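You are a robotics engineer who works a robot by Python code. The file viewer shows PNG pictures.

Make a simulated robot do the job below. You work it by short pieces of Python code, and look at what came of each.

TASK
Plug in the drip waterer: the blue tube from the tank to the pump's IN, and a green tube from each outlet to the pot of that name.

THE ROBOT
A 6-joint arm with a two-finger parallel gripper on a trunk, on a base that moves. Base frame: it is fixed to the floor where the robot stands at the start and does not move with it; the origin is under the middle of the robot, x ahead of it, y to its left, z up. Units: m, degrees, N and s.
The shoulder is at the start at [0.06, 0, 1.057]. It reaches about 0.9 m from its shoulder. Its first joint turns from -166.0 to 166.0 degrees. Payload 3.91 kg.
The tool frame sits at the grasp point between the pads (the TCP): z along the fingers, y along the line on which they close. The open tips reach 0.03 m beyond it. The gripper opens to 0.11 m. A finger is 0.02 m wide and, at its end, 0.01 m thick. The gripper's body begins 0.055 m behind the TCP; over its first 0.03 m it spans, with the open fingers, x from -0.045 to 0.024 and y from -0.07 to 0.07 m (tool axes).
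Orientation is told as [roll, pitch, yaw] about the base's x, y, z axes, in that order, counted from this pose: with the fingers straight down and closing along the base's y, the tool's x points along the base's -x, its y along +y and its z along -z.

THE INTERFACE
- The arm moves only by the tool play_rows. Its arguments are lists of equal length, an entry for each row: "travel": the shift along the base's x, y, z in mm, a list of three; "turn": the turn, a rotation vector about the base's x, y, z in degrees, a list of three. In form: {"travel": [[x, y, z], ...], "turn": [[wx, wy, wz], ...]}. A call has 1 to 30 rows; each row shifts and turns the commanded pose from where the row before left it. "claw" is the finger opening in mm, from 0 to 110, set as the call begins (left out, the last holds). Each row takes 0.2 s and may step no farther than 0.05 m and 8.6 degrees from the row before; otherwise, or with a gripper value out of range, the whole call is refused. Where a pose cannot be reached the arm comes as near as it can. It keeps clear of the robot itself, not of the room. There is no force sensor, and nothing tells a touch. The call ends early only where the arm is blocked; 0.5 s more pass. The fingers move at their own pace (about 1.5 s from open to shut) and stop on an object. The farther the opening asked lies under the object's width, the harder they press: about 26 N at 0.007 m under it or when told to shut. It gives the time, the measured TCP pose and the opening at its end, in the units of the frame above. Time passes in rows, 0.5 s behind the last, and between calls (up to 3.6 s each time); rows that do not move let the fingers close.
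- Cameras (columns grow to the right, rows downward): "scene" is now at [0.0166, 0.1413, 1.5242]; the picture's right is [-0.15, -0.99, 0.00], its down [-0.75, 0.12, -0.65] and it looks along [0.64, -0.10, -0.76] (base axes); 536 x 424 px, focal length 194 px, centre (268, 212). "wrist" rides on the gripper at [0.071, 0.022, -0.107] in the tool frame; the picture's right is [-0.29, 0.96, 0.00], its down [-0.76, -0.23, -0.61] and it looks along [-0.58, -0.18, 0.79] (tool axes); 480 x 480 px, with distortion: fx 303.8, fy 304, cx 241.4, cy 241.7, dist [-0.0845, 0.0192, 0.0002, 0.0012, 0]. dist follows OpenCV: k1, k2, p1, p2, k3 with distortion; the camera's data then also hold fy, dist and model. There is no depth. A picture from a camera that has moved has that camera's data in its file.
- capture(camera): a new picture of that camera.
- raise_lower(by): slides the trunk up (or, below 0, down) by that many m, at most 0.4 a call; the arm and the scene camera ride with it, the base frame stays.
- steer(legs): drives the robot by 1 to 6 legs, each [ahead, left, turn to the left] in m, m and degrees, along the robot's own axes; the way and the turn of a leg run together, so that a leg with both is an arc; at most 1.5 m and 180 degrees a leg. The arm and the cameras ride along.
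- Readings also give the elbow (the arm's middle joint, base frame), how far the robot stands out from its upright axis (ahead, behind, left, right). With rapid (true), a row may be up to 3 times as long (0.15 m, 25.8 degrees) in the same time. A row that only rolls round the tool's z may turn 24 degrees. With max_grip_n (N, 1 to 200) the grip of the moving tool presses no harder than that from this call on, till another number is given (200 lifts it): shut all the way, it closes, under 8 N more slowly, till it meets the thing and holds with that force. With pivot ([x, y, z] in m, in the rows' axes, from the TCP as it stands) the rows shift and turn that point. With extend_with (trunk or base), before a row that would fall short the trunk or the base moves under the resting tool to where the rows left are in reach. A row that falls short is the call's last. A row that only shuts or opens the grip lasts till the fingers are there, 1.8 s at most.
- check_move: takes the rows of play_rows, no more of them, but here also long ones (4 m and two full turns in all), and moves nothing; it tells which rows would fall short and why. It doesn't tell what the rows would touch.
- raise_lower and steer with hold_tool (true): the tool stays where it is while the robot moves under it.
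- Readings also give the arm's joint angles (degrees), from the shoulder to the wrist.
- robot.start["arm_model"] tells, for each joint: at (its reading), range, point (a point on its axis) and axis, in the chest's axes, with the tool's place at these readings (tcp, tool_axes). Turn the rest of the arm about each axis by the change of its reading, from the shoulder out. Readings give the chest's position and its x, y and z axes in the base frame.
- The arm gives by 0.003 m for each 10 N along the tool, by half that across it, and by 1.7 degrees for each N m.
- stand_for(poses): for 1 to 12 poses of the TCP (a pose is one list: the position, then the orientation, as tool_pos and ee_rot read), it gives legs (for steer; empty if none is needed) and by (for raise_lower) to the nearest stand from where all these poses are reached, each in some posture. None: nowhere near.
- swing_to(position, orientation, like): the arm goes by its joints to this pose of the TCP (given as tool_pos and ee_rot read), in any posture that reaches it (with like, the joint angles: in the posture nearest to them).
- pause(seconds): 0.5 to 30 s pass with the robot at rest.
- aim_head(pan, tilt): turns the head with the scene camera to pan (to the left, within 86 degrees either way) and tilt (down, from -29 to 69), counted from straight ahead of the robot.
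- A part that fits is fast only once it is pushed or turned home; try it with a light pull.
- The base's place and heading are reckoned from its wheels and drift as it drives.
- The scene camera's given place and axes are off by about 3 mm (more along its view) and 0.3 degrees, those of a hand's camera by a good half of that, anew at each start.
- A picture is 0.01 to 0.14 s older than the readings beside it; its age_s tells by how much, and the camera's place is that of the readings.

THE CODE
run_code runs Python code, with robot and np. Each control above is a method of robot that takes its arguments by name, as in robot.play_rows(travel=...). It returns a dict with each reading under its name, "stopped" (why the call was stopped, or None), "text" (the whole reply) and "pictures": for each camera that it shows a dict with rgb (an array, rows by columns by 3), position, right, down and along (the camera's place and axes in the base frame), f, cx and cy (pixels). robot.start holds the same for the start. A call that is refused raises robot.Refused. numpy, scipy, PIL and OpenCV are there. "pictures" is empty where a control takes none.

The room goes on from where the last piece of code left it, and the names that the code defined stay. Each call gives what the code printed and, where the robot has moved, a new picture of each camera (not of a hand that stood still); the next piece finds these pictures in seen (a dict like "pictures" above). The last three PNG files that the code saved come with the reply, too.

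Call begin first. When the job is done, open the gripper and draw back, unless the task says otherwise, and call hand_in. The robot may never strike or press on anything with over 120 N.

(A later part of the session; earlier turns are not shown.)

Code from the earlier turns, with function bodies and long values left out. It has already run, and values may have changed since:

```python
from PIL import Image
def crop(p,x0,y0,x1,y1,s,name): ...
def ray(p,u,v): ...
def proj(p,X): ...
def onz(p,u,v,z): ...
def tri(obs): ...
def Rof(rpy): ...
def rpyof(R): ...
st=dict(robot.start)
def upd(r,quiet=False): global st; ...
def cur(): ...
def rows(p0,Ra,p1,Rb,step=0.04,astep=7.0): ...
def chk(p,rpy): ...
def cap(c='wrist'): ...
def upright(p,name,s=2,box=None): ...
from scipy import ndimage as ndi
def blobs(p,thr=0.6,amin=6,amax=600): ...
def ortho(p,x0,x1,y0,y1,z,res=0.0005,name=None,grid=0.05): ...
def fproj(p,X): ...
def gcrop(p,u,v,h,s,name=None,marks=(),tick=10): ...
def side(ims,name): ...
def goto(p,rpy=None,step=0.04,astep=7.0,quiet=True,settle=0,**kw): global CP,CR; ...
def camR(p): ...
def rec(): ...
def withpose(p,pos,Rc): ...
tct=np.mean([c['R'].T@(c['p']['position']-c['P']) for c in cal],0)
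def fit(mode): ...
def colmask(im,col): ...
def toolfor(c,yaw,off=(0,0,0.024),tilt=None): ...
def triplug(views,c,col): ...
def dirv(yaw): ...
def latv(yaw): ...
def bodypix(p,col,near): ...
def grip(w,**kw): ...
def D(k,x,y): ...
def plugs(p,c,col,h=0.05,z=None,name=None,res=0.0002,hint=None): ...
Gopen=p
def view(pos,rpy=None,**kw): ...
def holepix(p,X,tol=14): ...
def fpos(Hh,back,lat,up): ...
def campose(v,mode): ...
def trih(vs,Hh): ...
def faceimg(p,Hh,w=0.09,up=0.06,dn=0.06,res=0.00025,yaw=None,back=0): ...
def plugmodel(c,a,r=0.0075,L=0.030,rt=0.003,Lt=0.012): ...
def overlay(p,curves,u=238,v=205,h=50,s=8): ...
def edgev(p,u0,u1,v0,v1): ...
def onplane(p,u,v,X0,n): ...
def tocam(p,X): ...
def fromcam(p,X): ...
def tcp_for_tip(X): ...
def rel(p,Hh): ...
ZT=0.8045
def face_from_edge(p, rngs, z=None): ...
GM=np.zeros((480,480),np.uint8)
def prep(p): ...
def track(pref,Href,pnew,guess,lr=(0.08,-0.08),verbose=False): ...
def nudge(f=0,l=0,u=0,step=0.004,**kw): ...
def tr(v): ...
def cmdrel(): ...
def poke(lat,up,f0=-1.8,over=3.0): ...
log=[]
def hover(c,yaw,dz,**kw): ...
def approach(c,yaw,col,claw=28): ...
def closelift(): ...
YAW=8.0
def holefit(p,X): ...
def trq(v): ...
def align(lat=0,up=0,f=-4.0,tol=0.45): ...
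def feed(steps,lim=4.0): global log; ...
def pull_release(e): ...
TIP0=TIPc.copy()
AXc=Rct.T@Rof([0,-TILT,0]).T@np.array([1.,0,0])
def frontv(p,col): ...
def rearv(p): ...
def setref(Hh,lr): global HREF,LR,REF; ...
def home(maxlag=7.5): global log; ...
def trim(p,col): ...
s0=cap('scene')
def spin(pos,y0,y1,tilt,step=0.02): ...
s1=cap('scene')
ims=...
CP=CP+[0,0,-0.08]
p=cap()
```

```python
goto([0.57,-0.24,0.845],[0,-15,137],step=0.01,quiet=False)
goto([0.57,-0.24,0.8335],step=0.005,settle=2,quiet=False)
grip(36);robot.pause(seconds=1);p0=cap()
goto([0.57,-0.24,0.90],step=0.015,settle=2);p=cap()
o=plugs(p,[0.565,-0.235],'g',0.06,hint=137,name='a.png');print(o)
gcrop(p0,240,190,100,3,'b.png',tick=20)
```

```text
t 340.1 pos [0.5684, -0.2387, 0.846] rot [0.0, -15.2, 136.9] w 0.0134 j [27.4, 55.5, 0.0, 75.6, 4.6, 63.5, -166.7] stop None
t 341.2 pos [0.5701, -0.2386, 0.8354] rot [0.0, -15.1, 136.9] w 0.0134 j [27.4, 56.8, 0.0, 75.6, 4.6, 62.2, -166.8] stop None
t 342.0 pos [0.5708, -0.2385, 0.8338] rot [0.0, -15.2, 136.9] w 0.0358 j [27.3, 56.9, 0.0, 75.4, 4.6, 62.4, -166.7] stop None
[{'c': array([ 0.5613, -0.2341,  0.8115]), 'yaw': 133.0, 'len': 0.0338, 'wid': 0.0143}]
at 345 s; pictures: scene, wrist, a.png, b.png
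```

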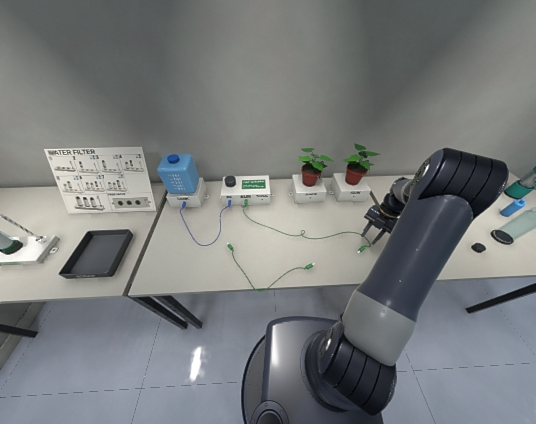

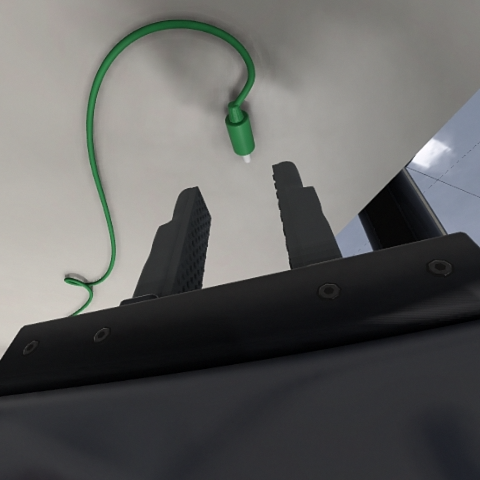

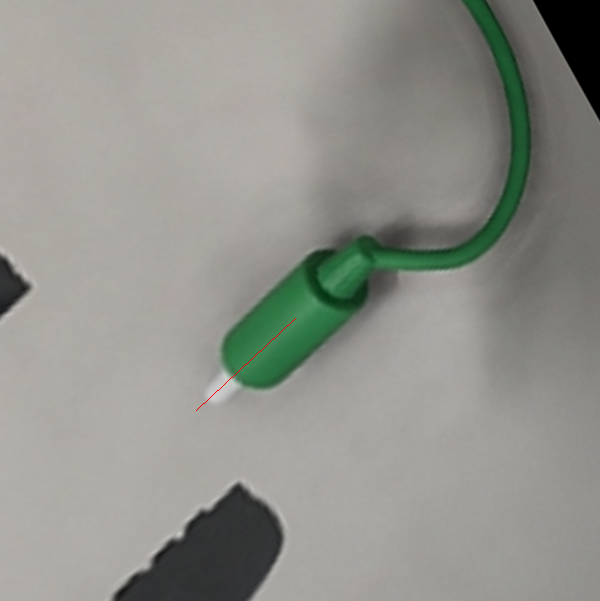

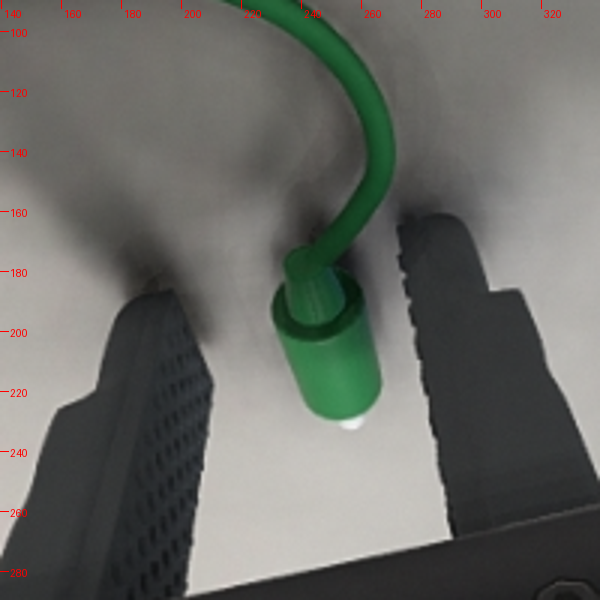

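```python
cpl=o[0]['c']
goto([0.55,-0.2,1.0],[0,-5,130])
spin([0.55,-0.2,1.0],130,-30,0)
r=upd(robot.steer(legs=[[0,0,35]],hold_tool=True));print(r['robot x, y, heading'],r['stopped'],cur()[0]-CP)
CP=cur()[0]
spin([0.565,-0.235,0.97],-30,-215,8)
print(chk([0.57,-0.24,0.835],[0,-15,133]))
```

```text
[0.55, -0.1995, 1.0005] [-0.1, 0.2, -29.8] [21.9, 29.0, 0.0, 89.1, -0.1, 62.0, 8.2] 0.0358
t 359.1 pos [0.5495, -0.2038, 0.9995] rot [0.0, 0.4, -30.3] w 0.0358 j [60.5, 32.3, 0.0, 84.1, 0.0, 64.0, 4.4] stop None
[0.0889, -0.0413, 34.5] None [-0.0005 -0.0038 -0.0005]
[0.5605, -0.2326, 0.9725] [-0.4, -7.9, 159.8] [62.6, 41.3, 0.0, 74.4, -0.8, 71.9, 172.5] 0.0358
would fall short: row 1, 2, 3, 4 (row 1: joint 6 at its end (1 is at the shoulder); short by 0.03 m and 6.0 degrees; another posture of the arm reaches the last pose; with extend_with the robot looks for a place from which the rows are in reach)
at 369 s; pictures: scene, wrist
```

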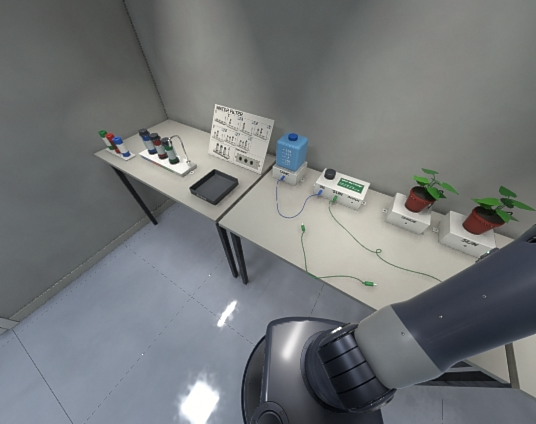

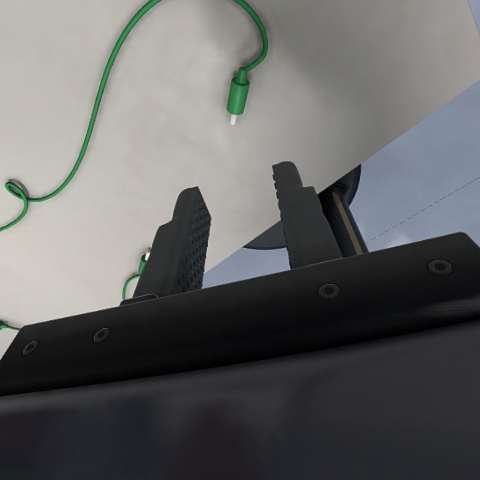

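```python
CP,CR=cur()
spin([0.55,-0.22,0.99],159.8,313,0);print(cur()[0]-CP,rpyof(CR))
r=upd(robot.steer(legs=[[0,0,-35]],hold_tool=True));print(r['robot x, y, heading'],r['stopped'],cur()[0]-CP)
CP,CR=cur()
def goto(p,rpy=None,step=0.04,astep=7.0,quiet=True,settle=0,**kw):
    global CP,CR
    Rb=CR if rpy is None else (Rof(rpy) if np.ndim(rpy)==1 else rpy)
    T,W=rows(CP,CR,p,Rb,step,astep)
    T=T+[[0,0,0]]*settle;W=W+[[0,0,0]]*settle
    for i in range(0,len(T),30):
        r=upd(robot.play_rows(travel=T[i:i+30],turn=W[i:i+30],**kw),quiet)
        if r['stopped'] or 'short' in r['text']:
            print(r['text']); CP,CR=cur(); raise RuntimeError('move ended early')
    CP,CR=np.array(p,float),Rb
    return r
goto([0.565,-0.235,0.90],[0,0,-47],settle=2,quiet=False);p=cap()
o=plugs(p,[0.565,-0.235],'g',0.06,hint=-47,name='a.png');print(o)
```

```text
[0.5501, -0.2222, 0.9909] [-0.1, 0.4, -47.0] [62.3, 34.2, 0.0, 82.8, 0.0, 63.4, 19.1] 0.0358
[ 0.0001 -0.0022  0.0009] [  0.   0. -47.]
t 380.8 pos [0.5532, -0.215, 0.9896] rot [-0.1, 0.4, -46.5] w 0.0358 j [24.0, 31.0, 0.0, 87.9, 0.1, 61.4, 22.7] stop None
[0.0875, -0.0392, 0.4] None [ 0.0032  0.005  -0.0004]
t 382.0 pos [0.5644, -0.2359, 0.8982] rot [-0.1, -0.1, -46.8] w 0.0358 j [25.7, 42.6, 0.0, 88.0, -0.1, 49.4, 21.7] stop None
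[{'c': array([ 0.5591, -0.2324,  0.8115]), 'yaw': -48.7, 'len': 0.0299, 'wid': 0.0146}]
at 382 s; pictures: scene, wrist, a.png
```

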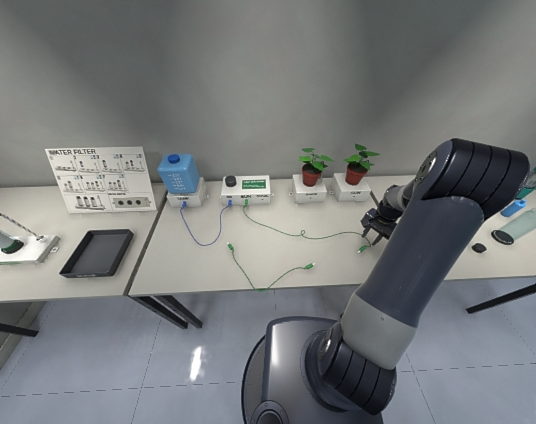

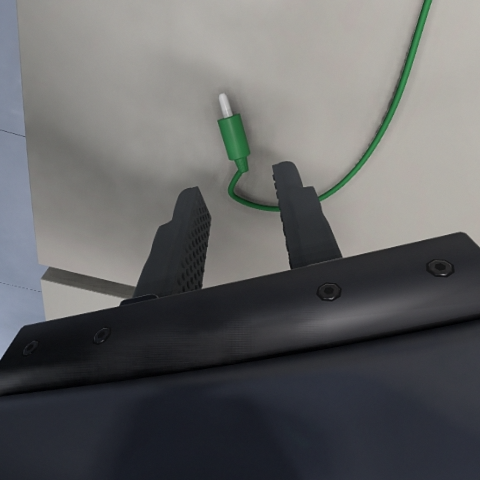

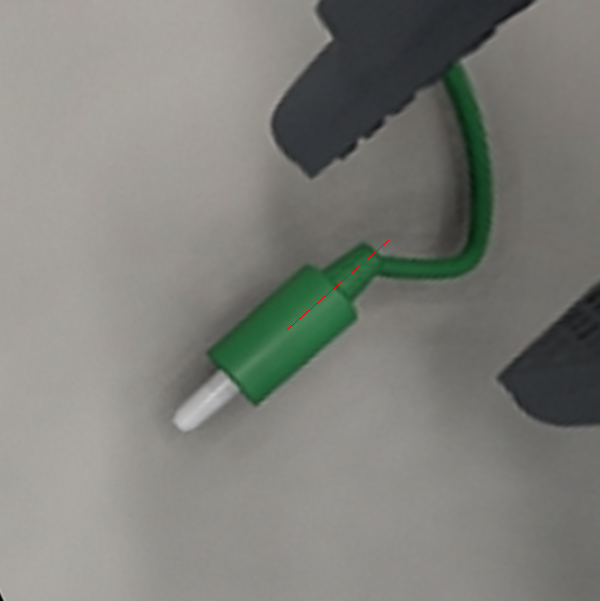

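```python
def rough_grasp(c,yaw,col='g'):
    R=Rof([0,0,yaw])
    goto([c[0],c[1],0.86],R,claw=30,settle=2,step=0.02)
    for z in(0.845,):
        p=cap();o=plugs(p,c,col,0.035,hint=yaw)[0];Pn=p['position']-CR@tct
        d=o['c']-R@np.array([0,-0.0008,0])-Pn;print(o,d[:2]*1000)
        goto([CP[0]+d[0],CP[1]+d[1],z],step=0.01,settle=1)
    goto([CP[0],CP[1],0.8325],step=0.005,settle=2);g=cap()
    return g,closelift()
g,h=rough_grasp(o[0]['c'],-48)
side([gcrop(q,240,205,60,4) for q in (g,h)],'a.png')
if st['gripper_width']>0.012:
    goto([0.58,-0.2,1.0],step=0.02)
    goto([0.58,-0.10,1.22],step=0.02)
    s0=cap('scene')
    spin([0.58,-0.08,1.25],-48,155,0)
    robot.pause(seconds=2);s1=cap('scene')
    side([Image.fromarray(np.array(s['rgb']).astype(np.uint8)).crop((220,130,380,290)).resize((800,800),Image.BICUBIC) for s in(s0,s1)],'b.png')
```

```text
{'c': array([ 0.5583, -0.2326,  0.8115]), 'yaw': -49.2, 'len': 0.0304, 'wid': 0.0145} [-1.511   2.0699]
t 386.5 pos [0.5574, -0.2317, 0.8343] rot [-0.2, 0.0, -47.8] w 0.014 j [25.6, 49.5, 0.0, 90.5, -0.3, 40.0, 22.9] stop None
t 388.4 pos [0.5561, -0.2317, 0.8602] rot [-0.2, 0.0, -47.8] w 0.014 j [25.6, 46.2, 0.0, 90.5, -0.2, 43.3, 22.8] stop None
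[0.5773, -0.0783, 1.2482] [0.1, -0.2, 155.3] [5.8, 20.2, 0.0, 56.9, 0.0, 103.2, -160.7] 0.014
at 405 s; pictures: scene, wrist, a.png, b.png
```

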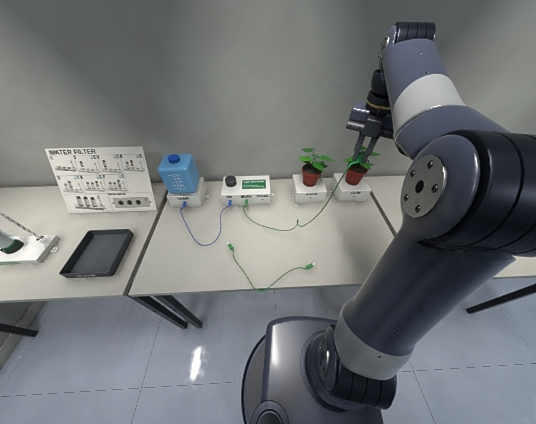

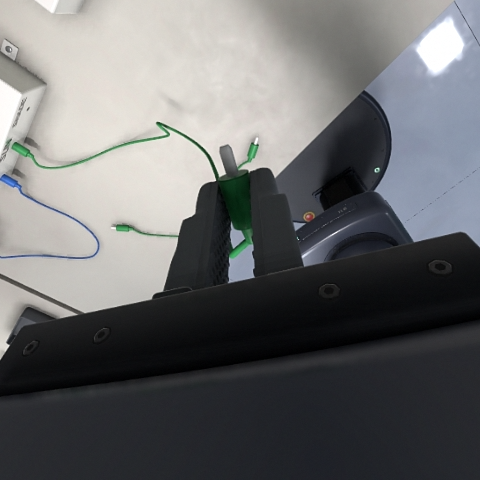

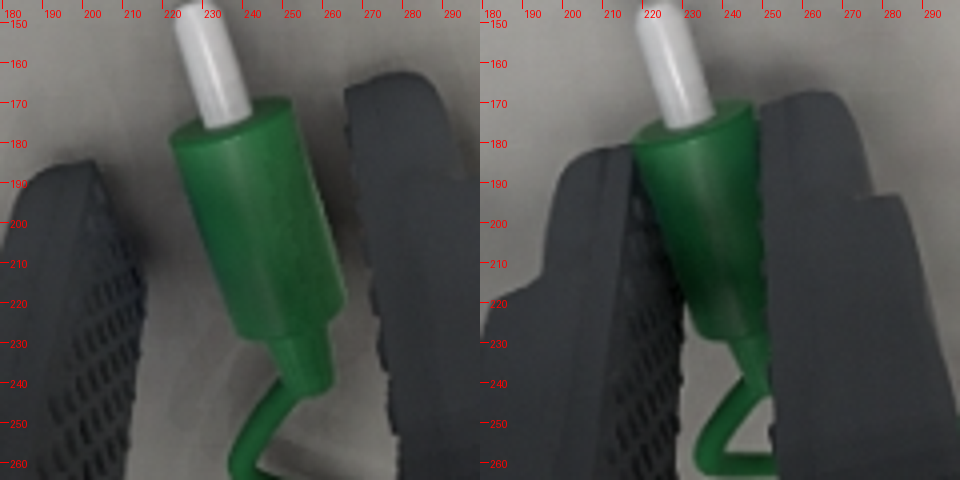

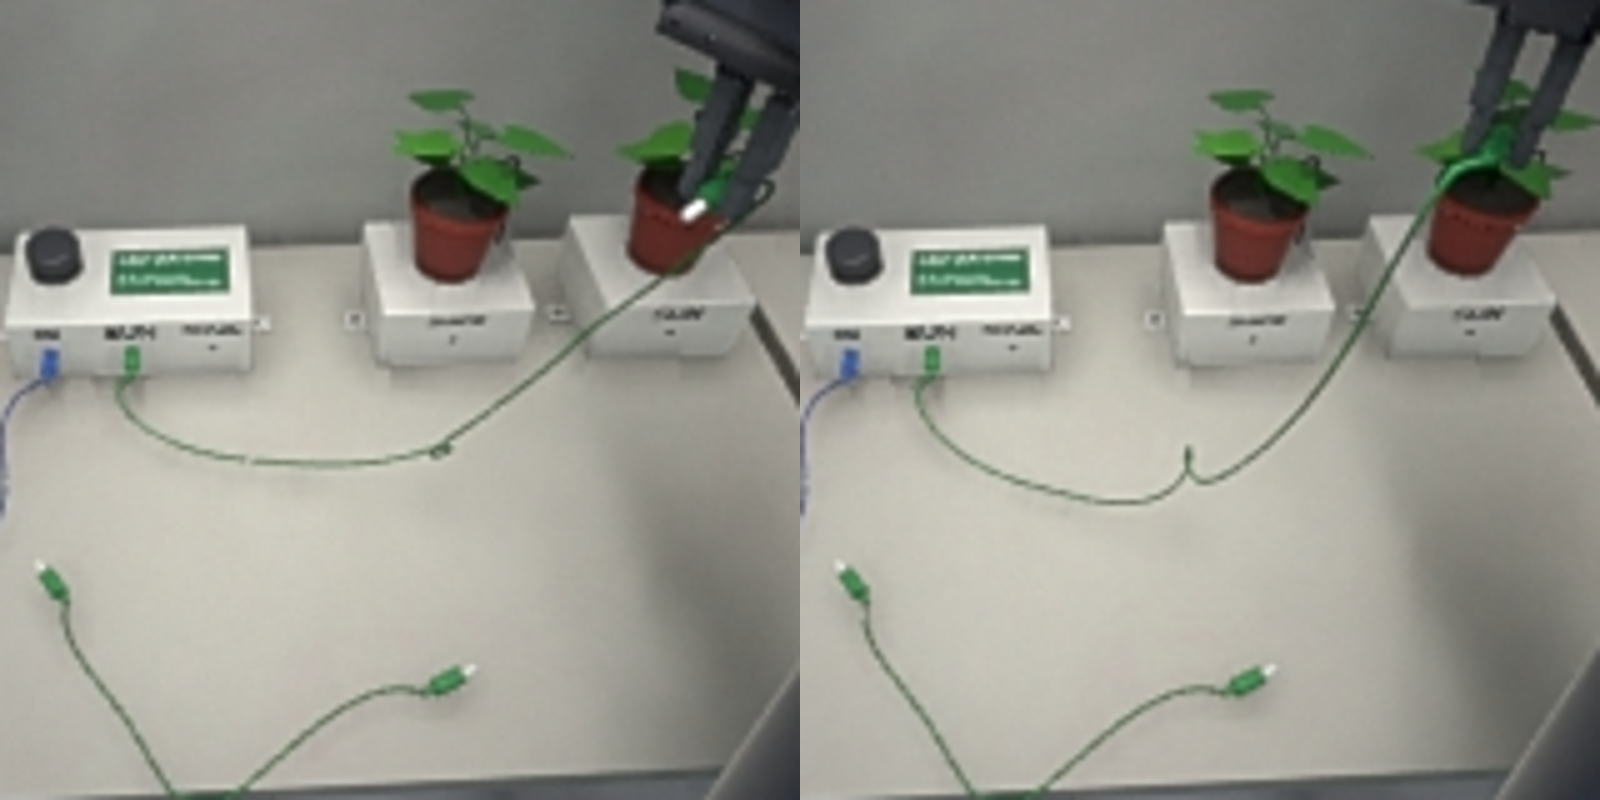

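```python
ims=[]
for pos,yw in(([0.57,-0.2,1.25],146),([0.57,-0.28,1.25],138)):
    goto(pos,[0,0,yw],step=0.01,settle=4,quiet=False);s=cap('scene');print(np.linalg.norm(np.array(pos)-[0,0,0.02]-[0.725,0.281,0.841]))
    ims.append(Image.fromarray(np.array(s['rgb']).astype(np.uint8)).crop((220,130,420,290)).resize((800,640),Image.BICUBIC))
side(ims,'b.png')
```

```text
t 408.6 pos [0.5694, -0.1994, 1.2483] rot [0.1, 0.0, 146.4] w 0.014 j [21.3, 23.2, 0.0, 53.0, -0.1, 103.8, -167.4] stop None
0.6377358387294852
t 411.3 pos [0.5681, -0.2779, 1.2491] rot [0.3, 0.1, 138.3] w 0.014 j [30.0, 29.2, 0.0, 44.5, -0.3, 106.2, -168.0] stop None
0.7000478555070361
at 411 s; pictures: scene, wrist, b.png
```

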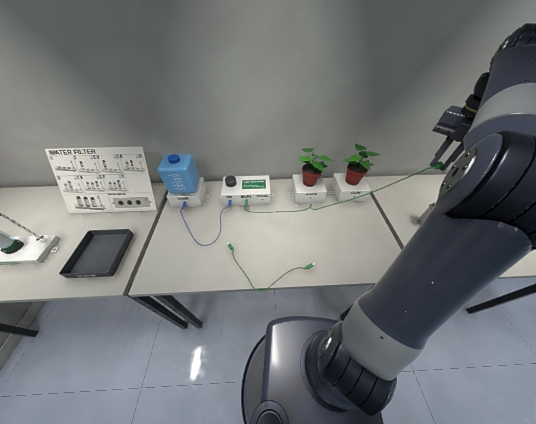

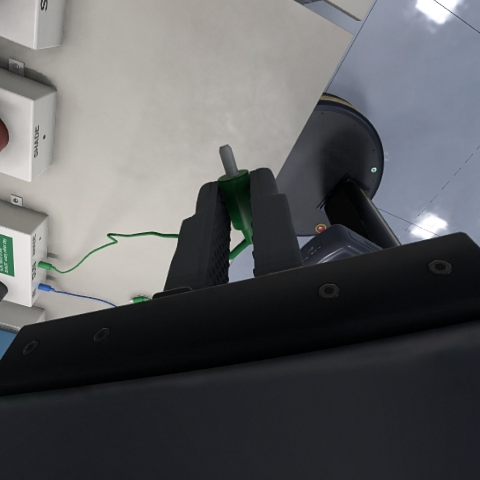

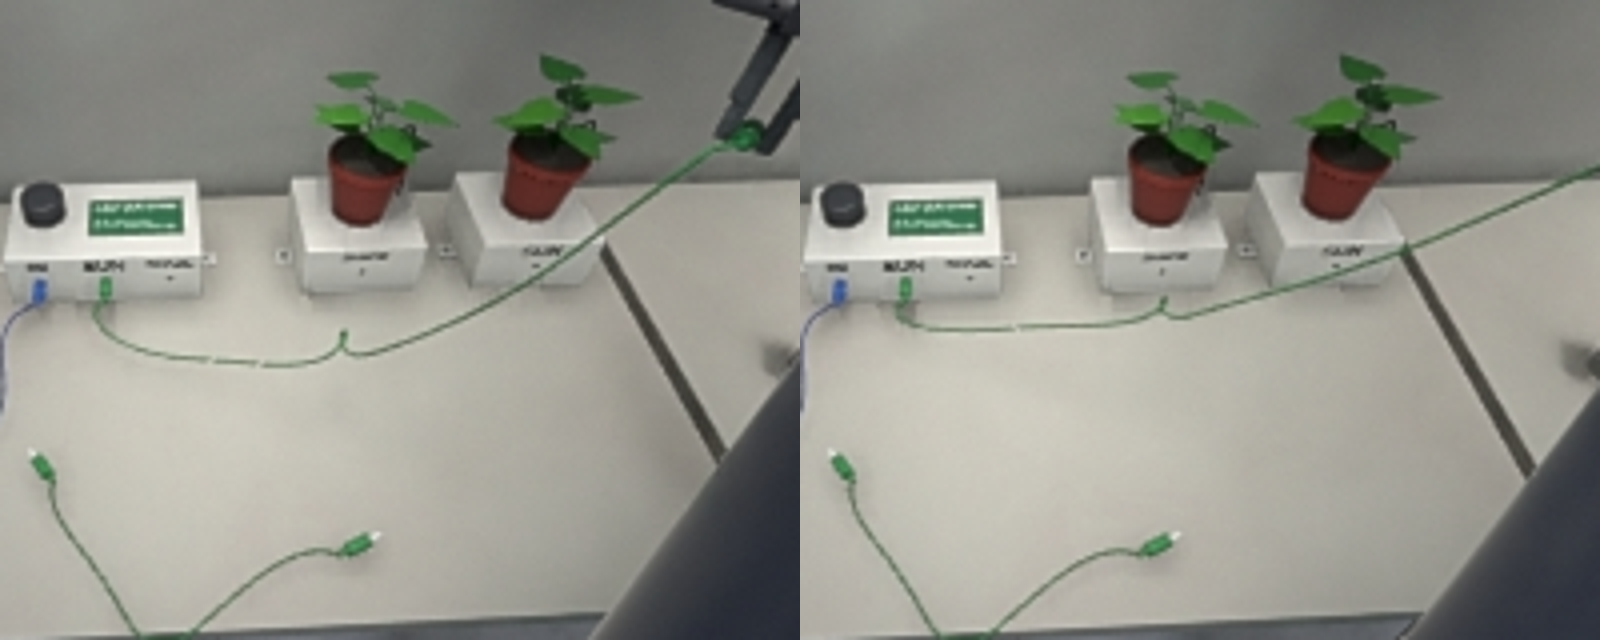

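```python
goto([0.57,-0.22,1.05],[0,0,140],step=0.015)
goto([0.58,-0.24,0.92],[0,0,139],step=0.015)
goto([0.63,-0.29,0.85],[0,0,137],step=0.012,quiet=False)
goto([0.63,-0.29,0.8345],step=0.005,settle=2,quiet=False);p0=cap()
grip(36);robot.pause(seconds=1)
goto([0.63,-0.29,0.93],step=0.015)
spin([0.62,-0.28,0.93],137,-43,0)
goto([0.62,-0.28,0.90],[0,-15,-43],settle=2);p=cap()
o=plugs(p,[0.63,-0.29],'g',0.06,hint=-43,name='a.png');print(o)
crop(cap('scene'),220,150,400,300,5,'c.png')
```

```text
t 418.8 pos [0.6282, -0.2906, 0.8479] rot [-0.1, -0.1, 137.2] w 0.014 j [28.1, 57.1, 0.0, 69.8, 0.1, 53.1, -165.0] stop None
t 420.1 pos [0.6284, -0.2912, 0.8336] rot [-0.1, -0.1, 137.2] w 0.014 j [28.0, 58.8, 0.0, 69.6, 0.1, 51.6, -164.9] stop None
t 420.9 pos [0.6284, -0.2898, 0.8326] rot [0.0, -0.1, 137.2] w 0.0357 j [28.0, 58.8, 0.0, 69.7, 0.1, 51.5, -164.9] stop None
[0.6185, -0.2783, 0.9284] [0.0, -0.1, -43.0] [27.5, 47.5, 0.0, 71.9, 0.0, 60.5, 15.9] 0.0357
[{'c': array([ 0.6323, -0.283 ,  0.8115]), 'yaw': -63.8, 'len': 0.0343, 'wid': 0.0141}]
at 434 s; pictures: scene, wrist, a.png, c.png
```

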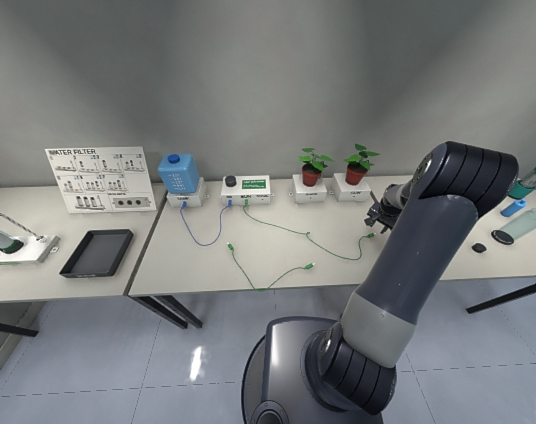

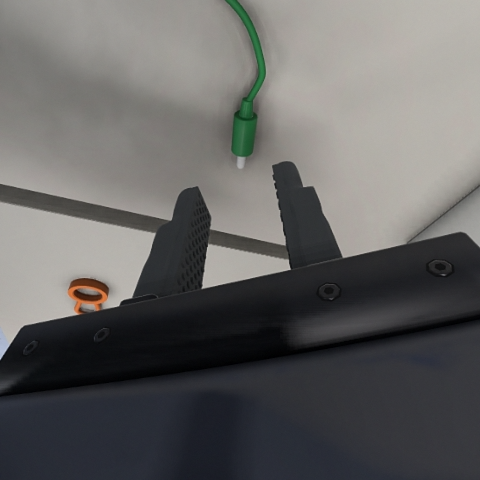

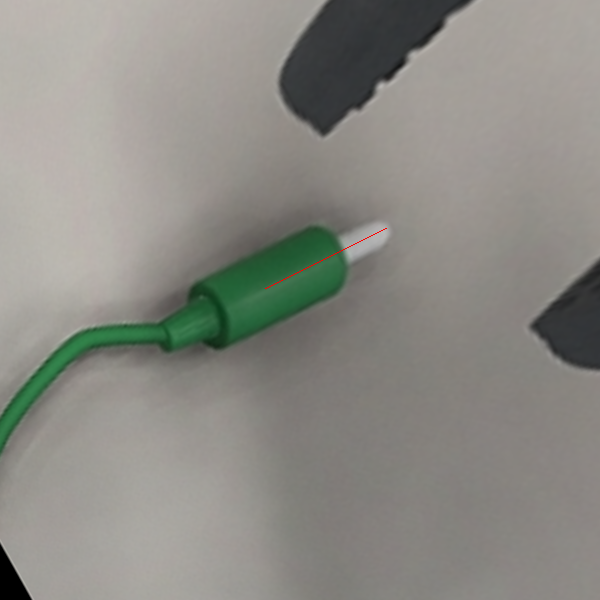

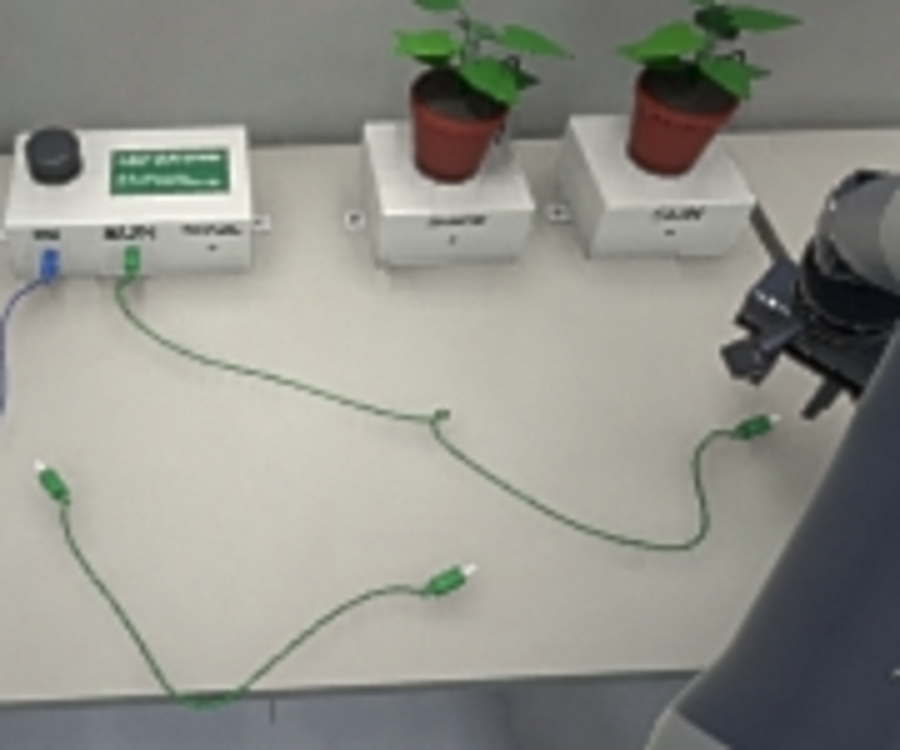

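```python
G=approach(o[0]['c'],o[0]['yaw'],'g');G=trim(G,'g')
Hd=closelift()
side([gcrop(q,240,205,50,5) for q in (Gopen,G,Hd)],'a.png')
y0=rpyof(CR)[2]
if st['gripper_width']>0.012:
    goto([0.60,-0.24,1.0],step=0.02)
    goto([0.58,-0.12,1.2],[0,0,y0],step=0.02)
    spin([0.57,-0.10,1.25],y0,152,0)
    robot.pause(seconds=2);s0=cap('scene')
    goto([0.57,-0.28,1.25],[0,0,138],step=0.01,settle=4);s1=cap('scene')
    side([Image.fromarray(np.array(s['rgb']).astype(np.uint8)).crop((220,130,420,290)).resize((800,640),Image.BICUBIC) for s in(s0,s1)],'b.png')
```

```text
25mm {'c': array([ 0.6327, -0.2845,  0.8115]), 'yaw': -64.4, 'len': 0.0367, 'wid': 0.0141}
0.012 {'c': array([ 0.6314, -0.2827,  0.8115]), 'yaw': -64.5, 'len': 0.0375, 'wid': 0.0141} moved [-0.4 -1.3]
0.004 {'c': array([ 0.6316, -0.2825,  0.8115]), 'yaw': -64.1, 'len': 0.0368, 'wid': 0.0138} moved [0.2 0.4]
[0.6266, -0.2757, 0.8306] [243.433  201.9459]
pix [243.433  201.9459] d [0.2259 1.2697 0.    ]
pix [241.7487 204.8697] d [-0.2347 -0.7476  0.    ]
[241.7487 204.8697] [0.6277, -0.2737, 0.8307]
t 440.1 pos [0.6272, -0.2741, 0.8316] rot [0.0, -14.9, -63.6] w 0.0137 j [22.8, 54.6, 0.0, 81.3, -17.6, 33.9, 54.9] stop None
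t 442.5 pos [0.6275, -0.2754, 0.8578] rot [0.1, -14.9, -63.6] w 0.0137 j [22.9, 51.4, 0.0, 81.5, -16.3, 36.7, 53.2] stop None
[0.5675, -0.0974, 1.2492] [0.5, -0.3, 152.2] [8.2, 18.7, 0.0, 58.8, -0.3, 102.7, -160.2] 0.0137
at 463 s; pictures: scene, wrist, a.png, b.png
```

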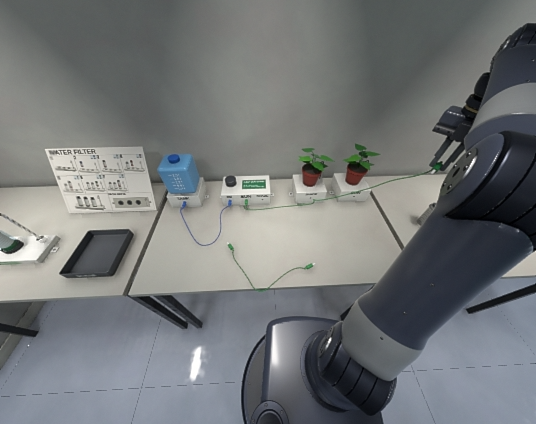

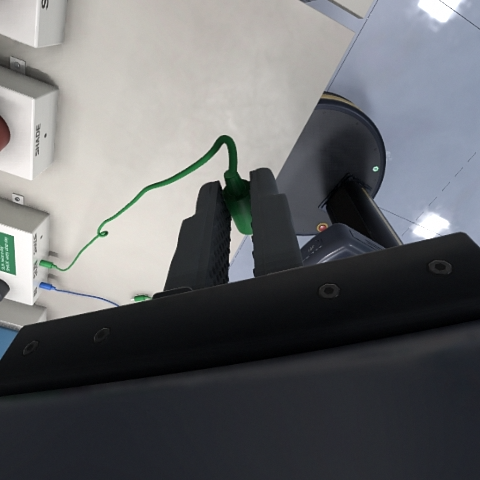

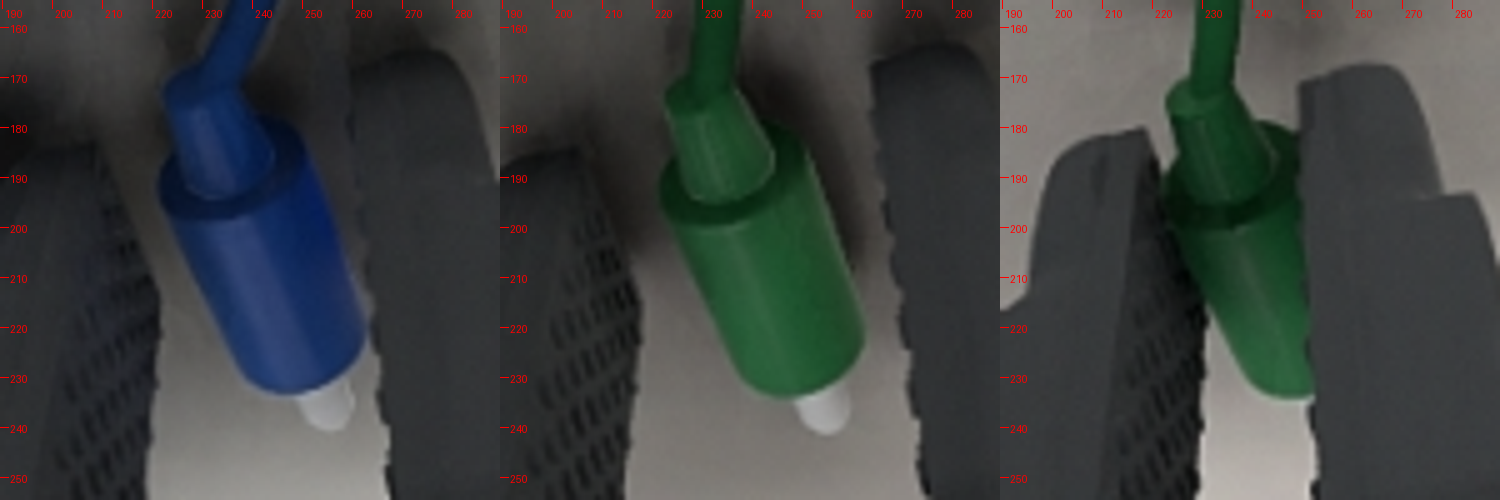

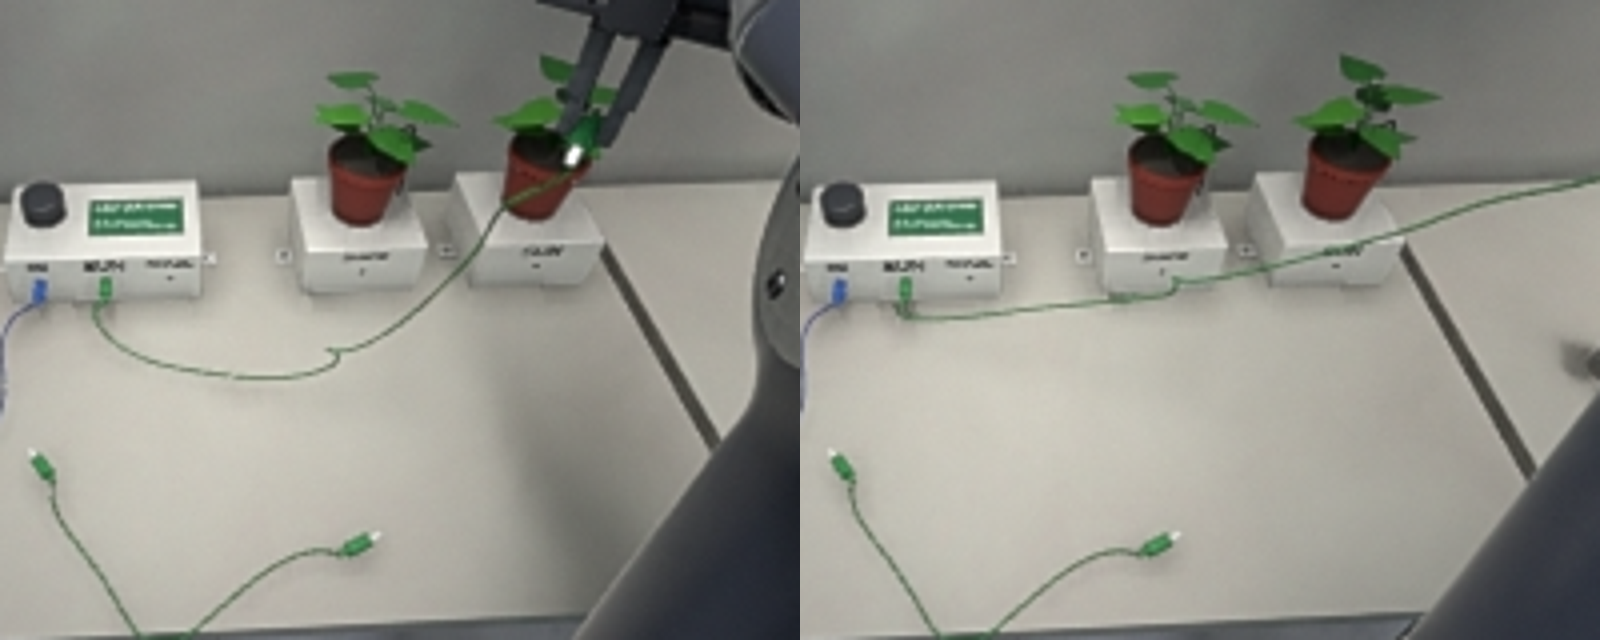

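```python
goto([0.60,-0.15,1.05],[0,-15,140],step=0.015)
goto([0.68,-0.19,0.98],[0,-15,136],step=0.015)
goto([0.67,-0.26,0.90],[0,-15,132],step=0.015)
goto([0.58,-0.27,0.86],[0,-15,130],step=0.012)
goto([0.57,-0.26,0.845],[0,-15,134],step=0.01,settle=1,quiet=False)
p=cap();Image.fromarray(np.array(p['rgb']).astype(np.uint8)).crop((0,0,480,300)).resize((960,600),Image.BICUBIC).save('b.png')
crop(cap('scene'),220,150,400,300,5,'c.png')
```

```text
t 474.4 pos [0.5677, -0.2591, 0.8424] rot [0.0, -15.4, 134.2] w 0.0137 j [30.0, 56.7, 0.0, 73.7, 4.7, 64.4, -166.5] stop None
at 474 s; pictures: scene, wrist, b.png, c.png
```

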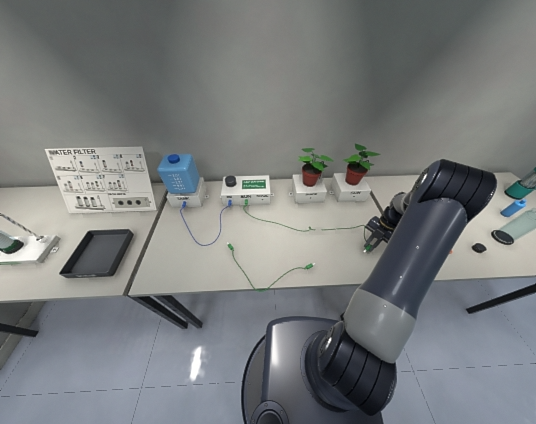

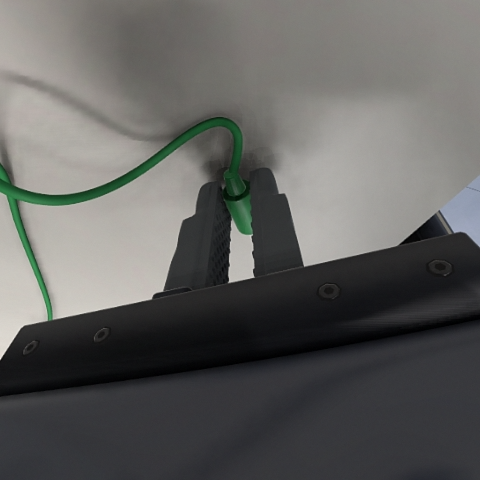

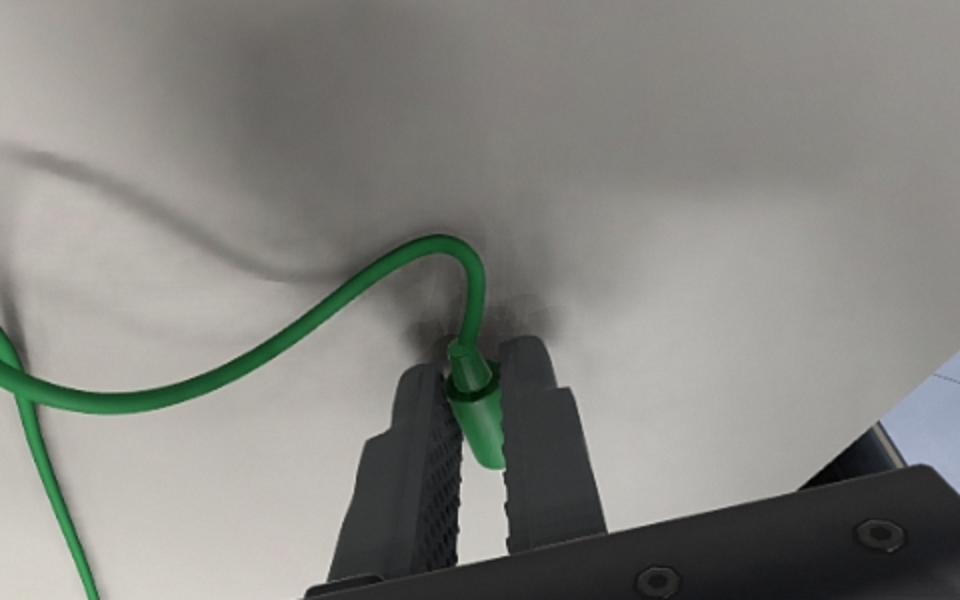

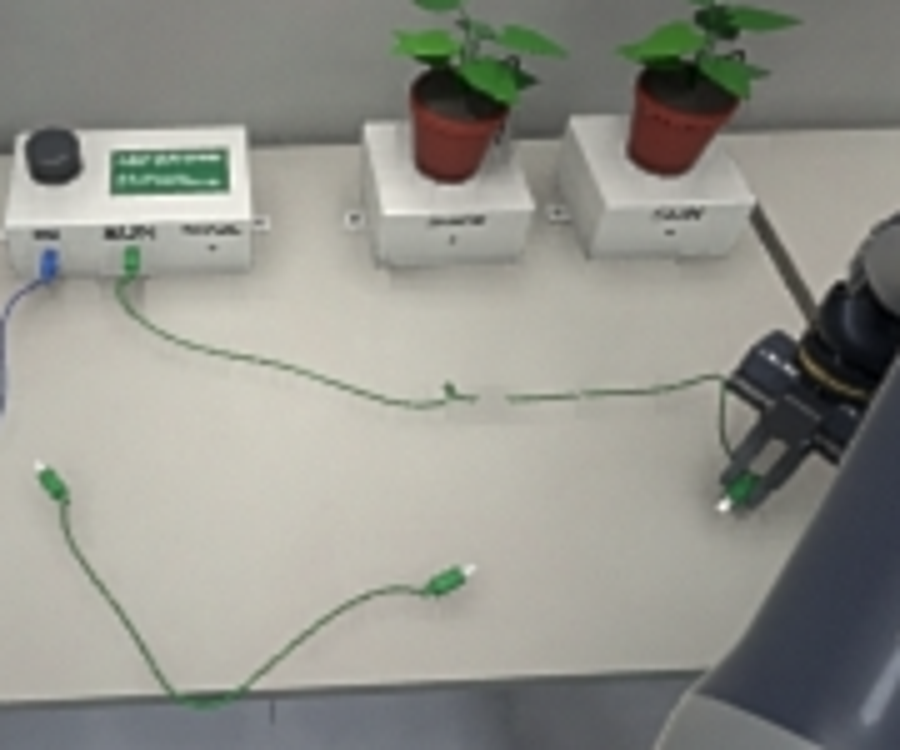

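```python
goto([0.59,-0.23,1.0],[0,-10,130],step=0.02)
goto([0.58,-0.2,1.15],[0,-10,120],step=0.02)
spin([0.58,-0.2,1.15],120,YAW,15)
goto([0.60,-0.2,1.03],[0,-15,YAW],step=0.02)
HP=np.array([0.838,-0.247,0.841])
v=view(tcp_for_tip(fpos(HP,0.07,-0.05,0.04)),[0,-15,YAW]);p=v['p']
print(st['joint angles'],[(b[:3],onz(p,b[0],b[1],0.841)) for b in blobs(p,amin=20)],frontv(p,'g'),rearv(p))
crop(cap('scene'),220,150,400,300,5,'c.png')
```

```text
[0.5754, -0.1979, 1.1487] [-0.2, -15.0, 8.3] [24.3, 17.2, 0.0, 79.1, 8.2, 71.0, -34.0] 0.0137
[27.8, 60.8, 0.0, 52.6, 10.8, 54.4, -41.2] [((np.float64(331.46), np.float64(242.77), 55), array([ 0.8398, -0.2453,  0.841 ]))] 233.83203245232522 170.05638212566004
at 488 s; pictures: scene, wrist, c.png
```

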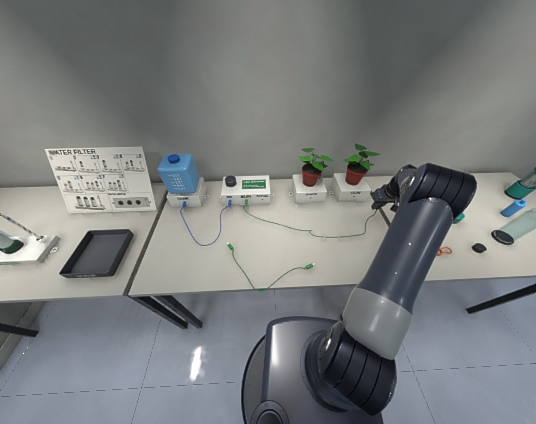

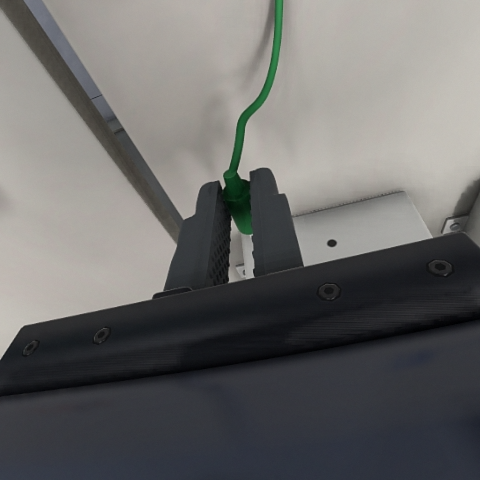

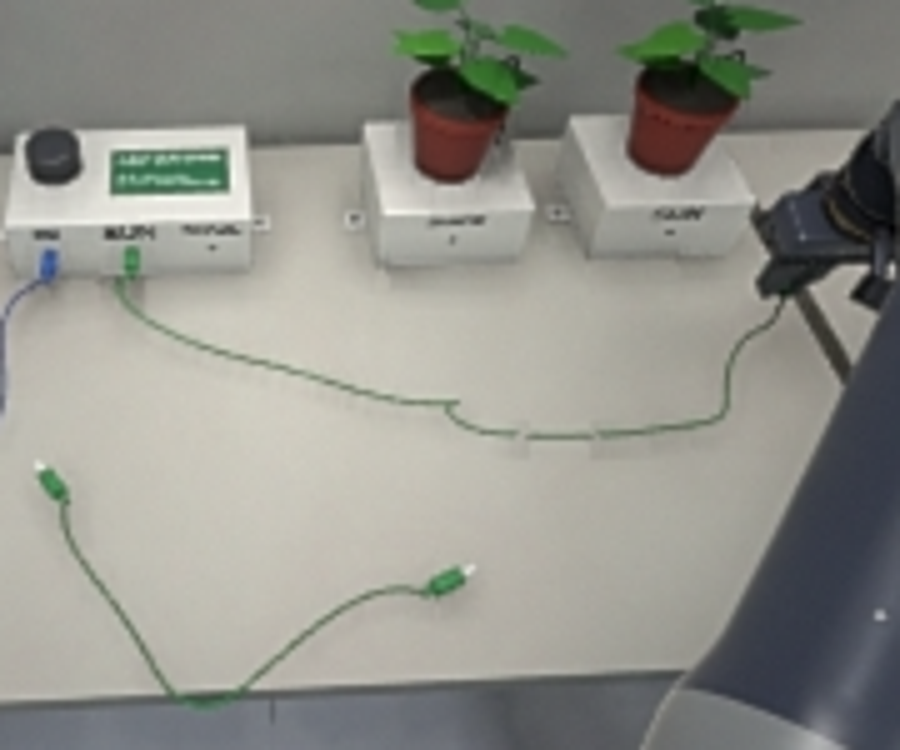

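```python
TIPc=TIP0+0.0011*AXc
HP=np.array([0.8398,-0.2453,0.841])
print(chk(tcp_for_tip(fpos(HP,-0.02,0,0)),[0,-15,YAW]))
vs=[v]
for b,l,u in[(0.025,-0.04,0.012),(0.025,0.016,0.012),(0.025,0.075,0.03)]:
    v=view(tcp_for_tip(fpos(HP,b,l,u)));vs.append(v);print([(onz(v['p'],b[0],b[1],0.841)) for b in blobs(v['p'],amin=30)])
T=trih(vs,HP)
def faceyaw(p,Hh,l0,l1):
    g=ndi.gaussian_filter(np.array(p['rgb']).astype(float).mean(2),0.7);pts=[]
    for l in np.linspace(l0,l1,40):
        ds=np.arange(-0.012,0.012,0.0002);X=np.array([Hh[0],Hh[1],ZT])+l*latv(YAW)+ds[:,None]*dirv(YAW)
        uv=fproj(p,X)
        if GM[uv[:,1].astype(int).clip(0,479),uv[:,0].astype(int).clip(0,479)].any(): continue
        pr=ndi.map_coordinates(g,[uv[:,1],uv[:,0]],order=3);pts.append((l,ds[np.argmax(np.gradient(pr))]))
    pts=np.array(pts);k=np.polyfit(pts[:,0],pts[:,1],1);return YAW-np.degrees(k[0]),k[1]*1000,len(pts)
for v in vs: print(faceyaw(v['p'],HP,-0.062,0.062))
```

```text
every row is in reach
[array([ 0.8403, -0.245 ,  0.841 ])]
[array([ 0.842 , -0.2446,  0.841 ])]
[array([ 0.8113, -0.027 ,  0.841 ]), array([ 0.8409, -0.2445,  0.841 ])]
cam [ 0.8416 -0.2448  0.8404] [[0.2, 0.6], [-0.0, 0.5], [-0.3, -1.1], [0.1, -0.1]]
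meas [ 0.8402 -0.2449  0.8394] [[1.4, -0.6], [-1.6, -0.1], [-0.7, 0.0], [0.5, 0.8]]
cmd [ 0.8429 -0.2472  0.842 ] [[0.7, -1.1], [-1.1, -2.6], [-0.2, 1.1], [0.4, 2.4]]
(np.float64(8.006600896257268), np.float64(1.2690476190476538), 27)
(np.float64(7.9169492452639965), np.float64(1.1214637681159765), 24)
(np.float64(8.065743887211164), np.float64(2.796627296587965), 9)
(np.float64(7.635724452395377), np.float64(2.0092038396386585), 22)
at 492 s; pictures: scene, wrist
```

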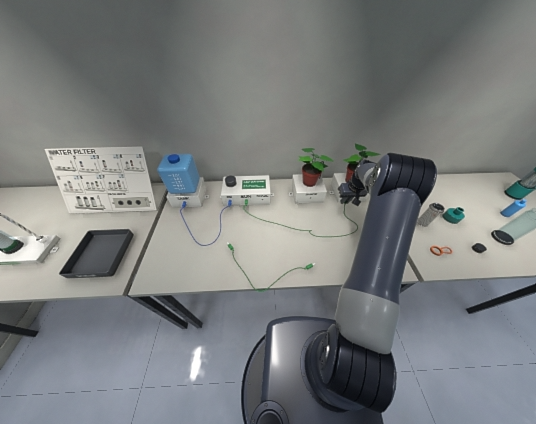

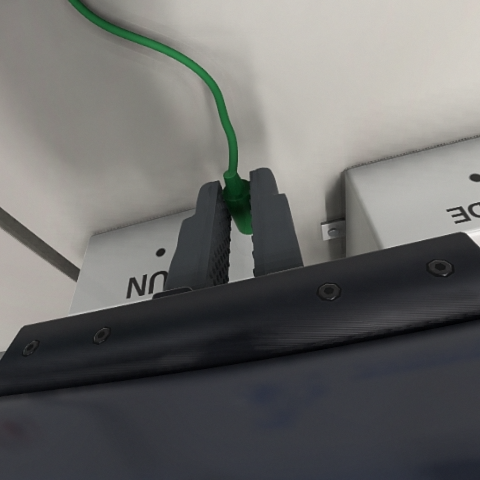

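```python
HP=np.array([0.8408,-0.2448,0.841])
im=setref(HP,(0.08,-0.08))
v,e=align(0.3,0.7)
v,e=feed([3,2.5,2.5],lim=2.5)
side([im]+[gcrop(x['p'],245,235,40,6) for x in log[-2:]],'a.png')
```

```text
hole px 240.94343253831877 253.20448140765689 96.03300330033004 HREF [ 0.8408 -0.245   0.8403] rel [-9.5182 11.6964 -0.5863]
  img [-1.5  0.9 -1.8] q 0.73 meas [-4.3  1.   1.3] cmd [-4.   0.3  0.7] rot [-0.1, -15.2, 8.3] 0.0137
  img [-3.7  1.4  0.8] q 0.70 meas [-8.1  0.9  5. ] cmd [-6.5 -0.3  3.2] rot [-0.1, -15.4, 8.5] 0.0137
  img [-3.5  0.3  0.6] q 0.69 meas [-6.1 -0.7  4.1] cmd [-6.5 -1.1  3.2] rot [-0.1, -15.4, 8.5] 0.0137
  img [-3.5  0.4  0.6] q 0.69 meas [-6.1 -0.6  4.1] cmd [-6.5 -1.1  3.2] rot [-0.1, -15.4, 8.5] 0.0137
  img [-0.9 -0.2 -0.1] q 0.70 meas [-5.5 -0.5  3.5] cmd [-3.5 -1.1  3.2] rot [0.0, -15.2, 8.3] 0.0137
  img [ 2.4  0.1 -0.1] q 0.70 meas [-3.   0.2  2.1] cmd [-1.  -1.1  3.2] rot [0.0, -15.3, 8.4] 0.0137
  img [-0.5  4.   3.8] q 0.64 meas [-0.5 -1.   4.5] cmd [ 1.5 -1.1  3.2] rot [-0.1, -15.1, 8.5] 0.0137
stalled
at 501 s; pictures: scene, wrist, a.png
```

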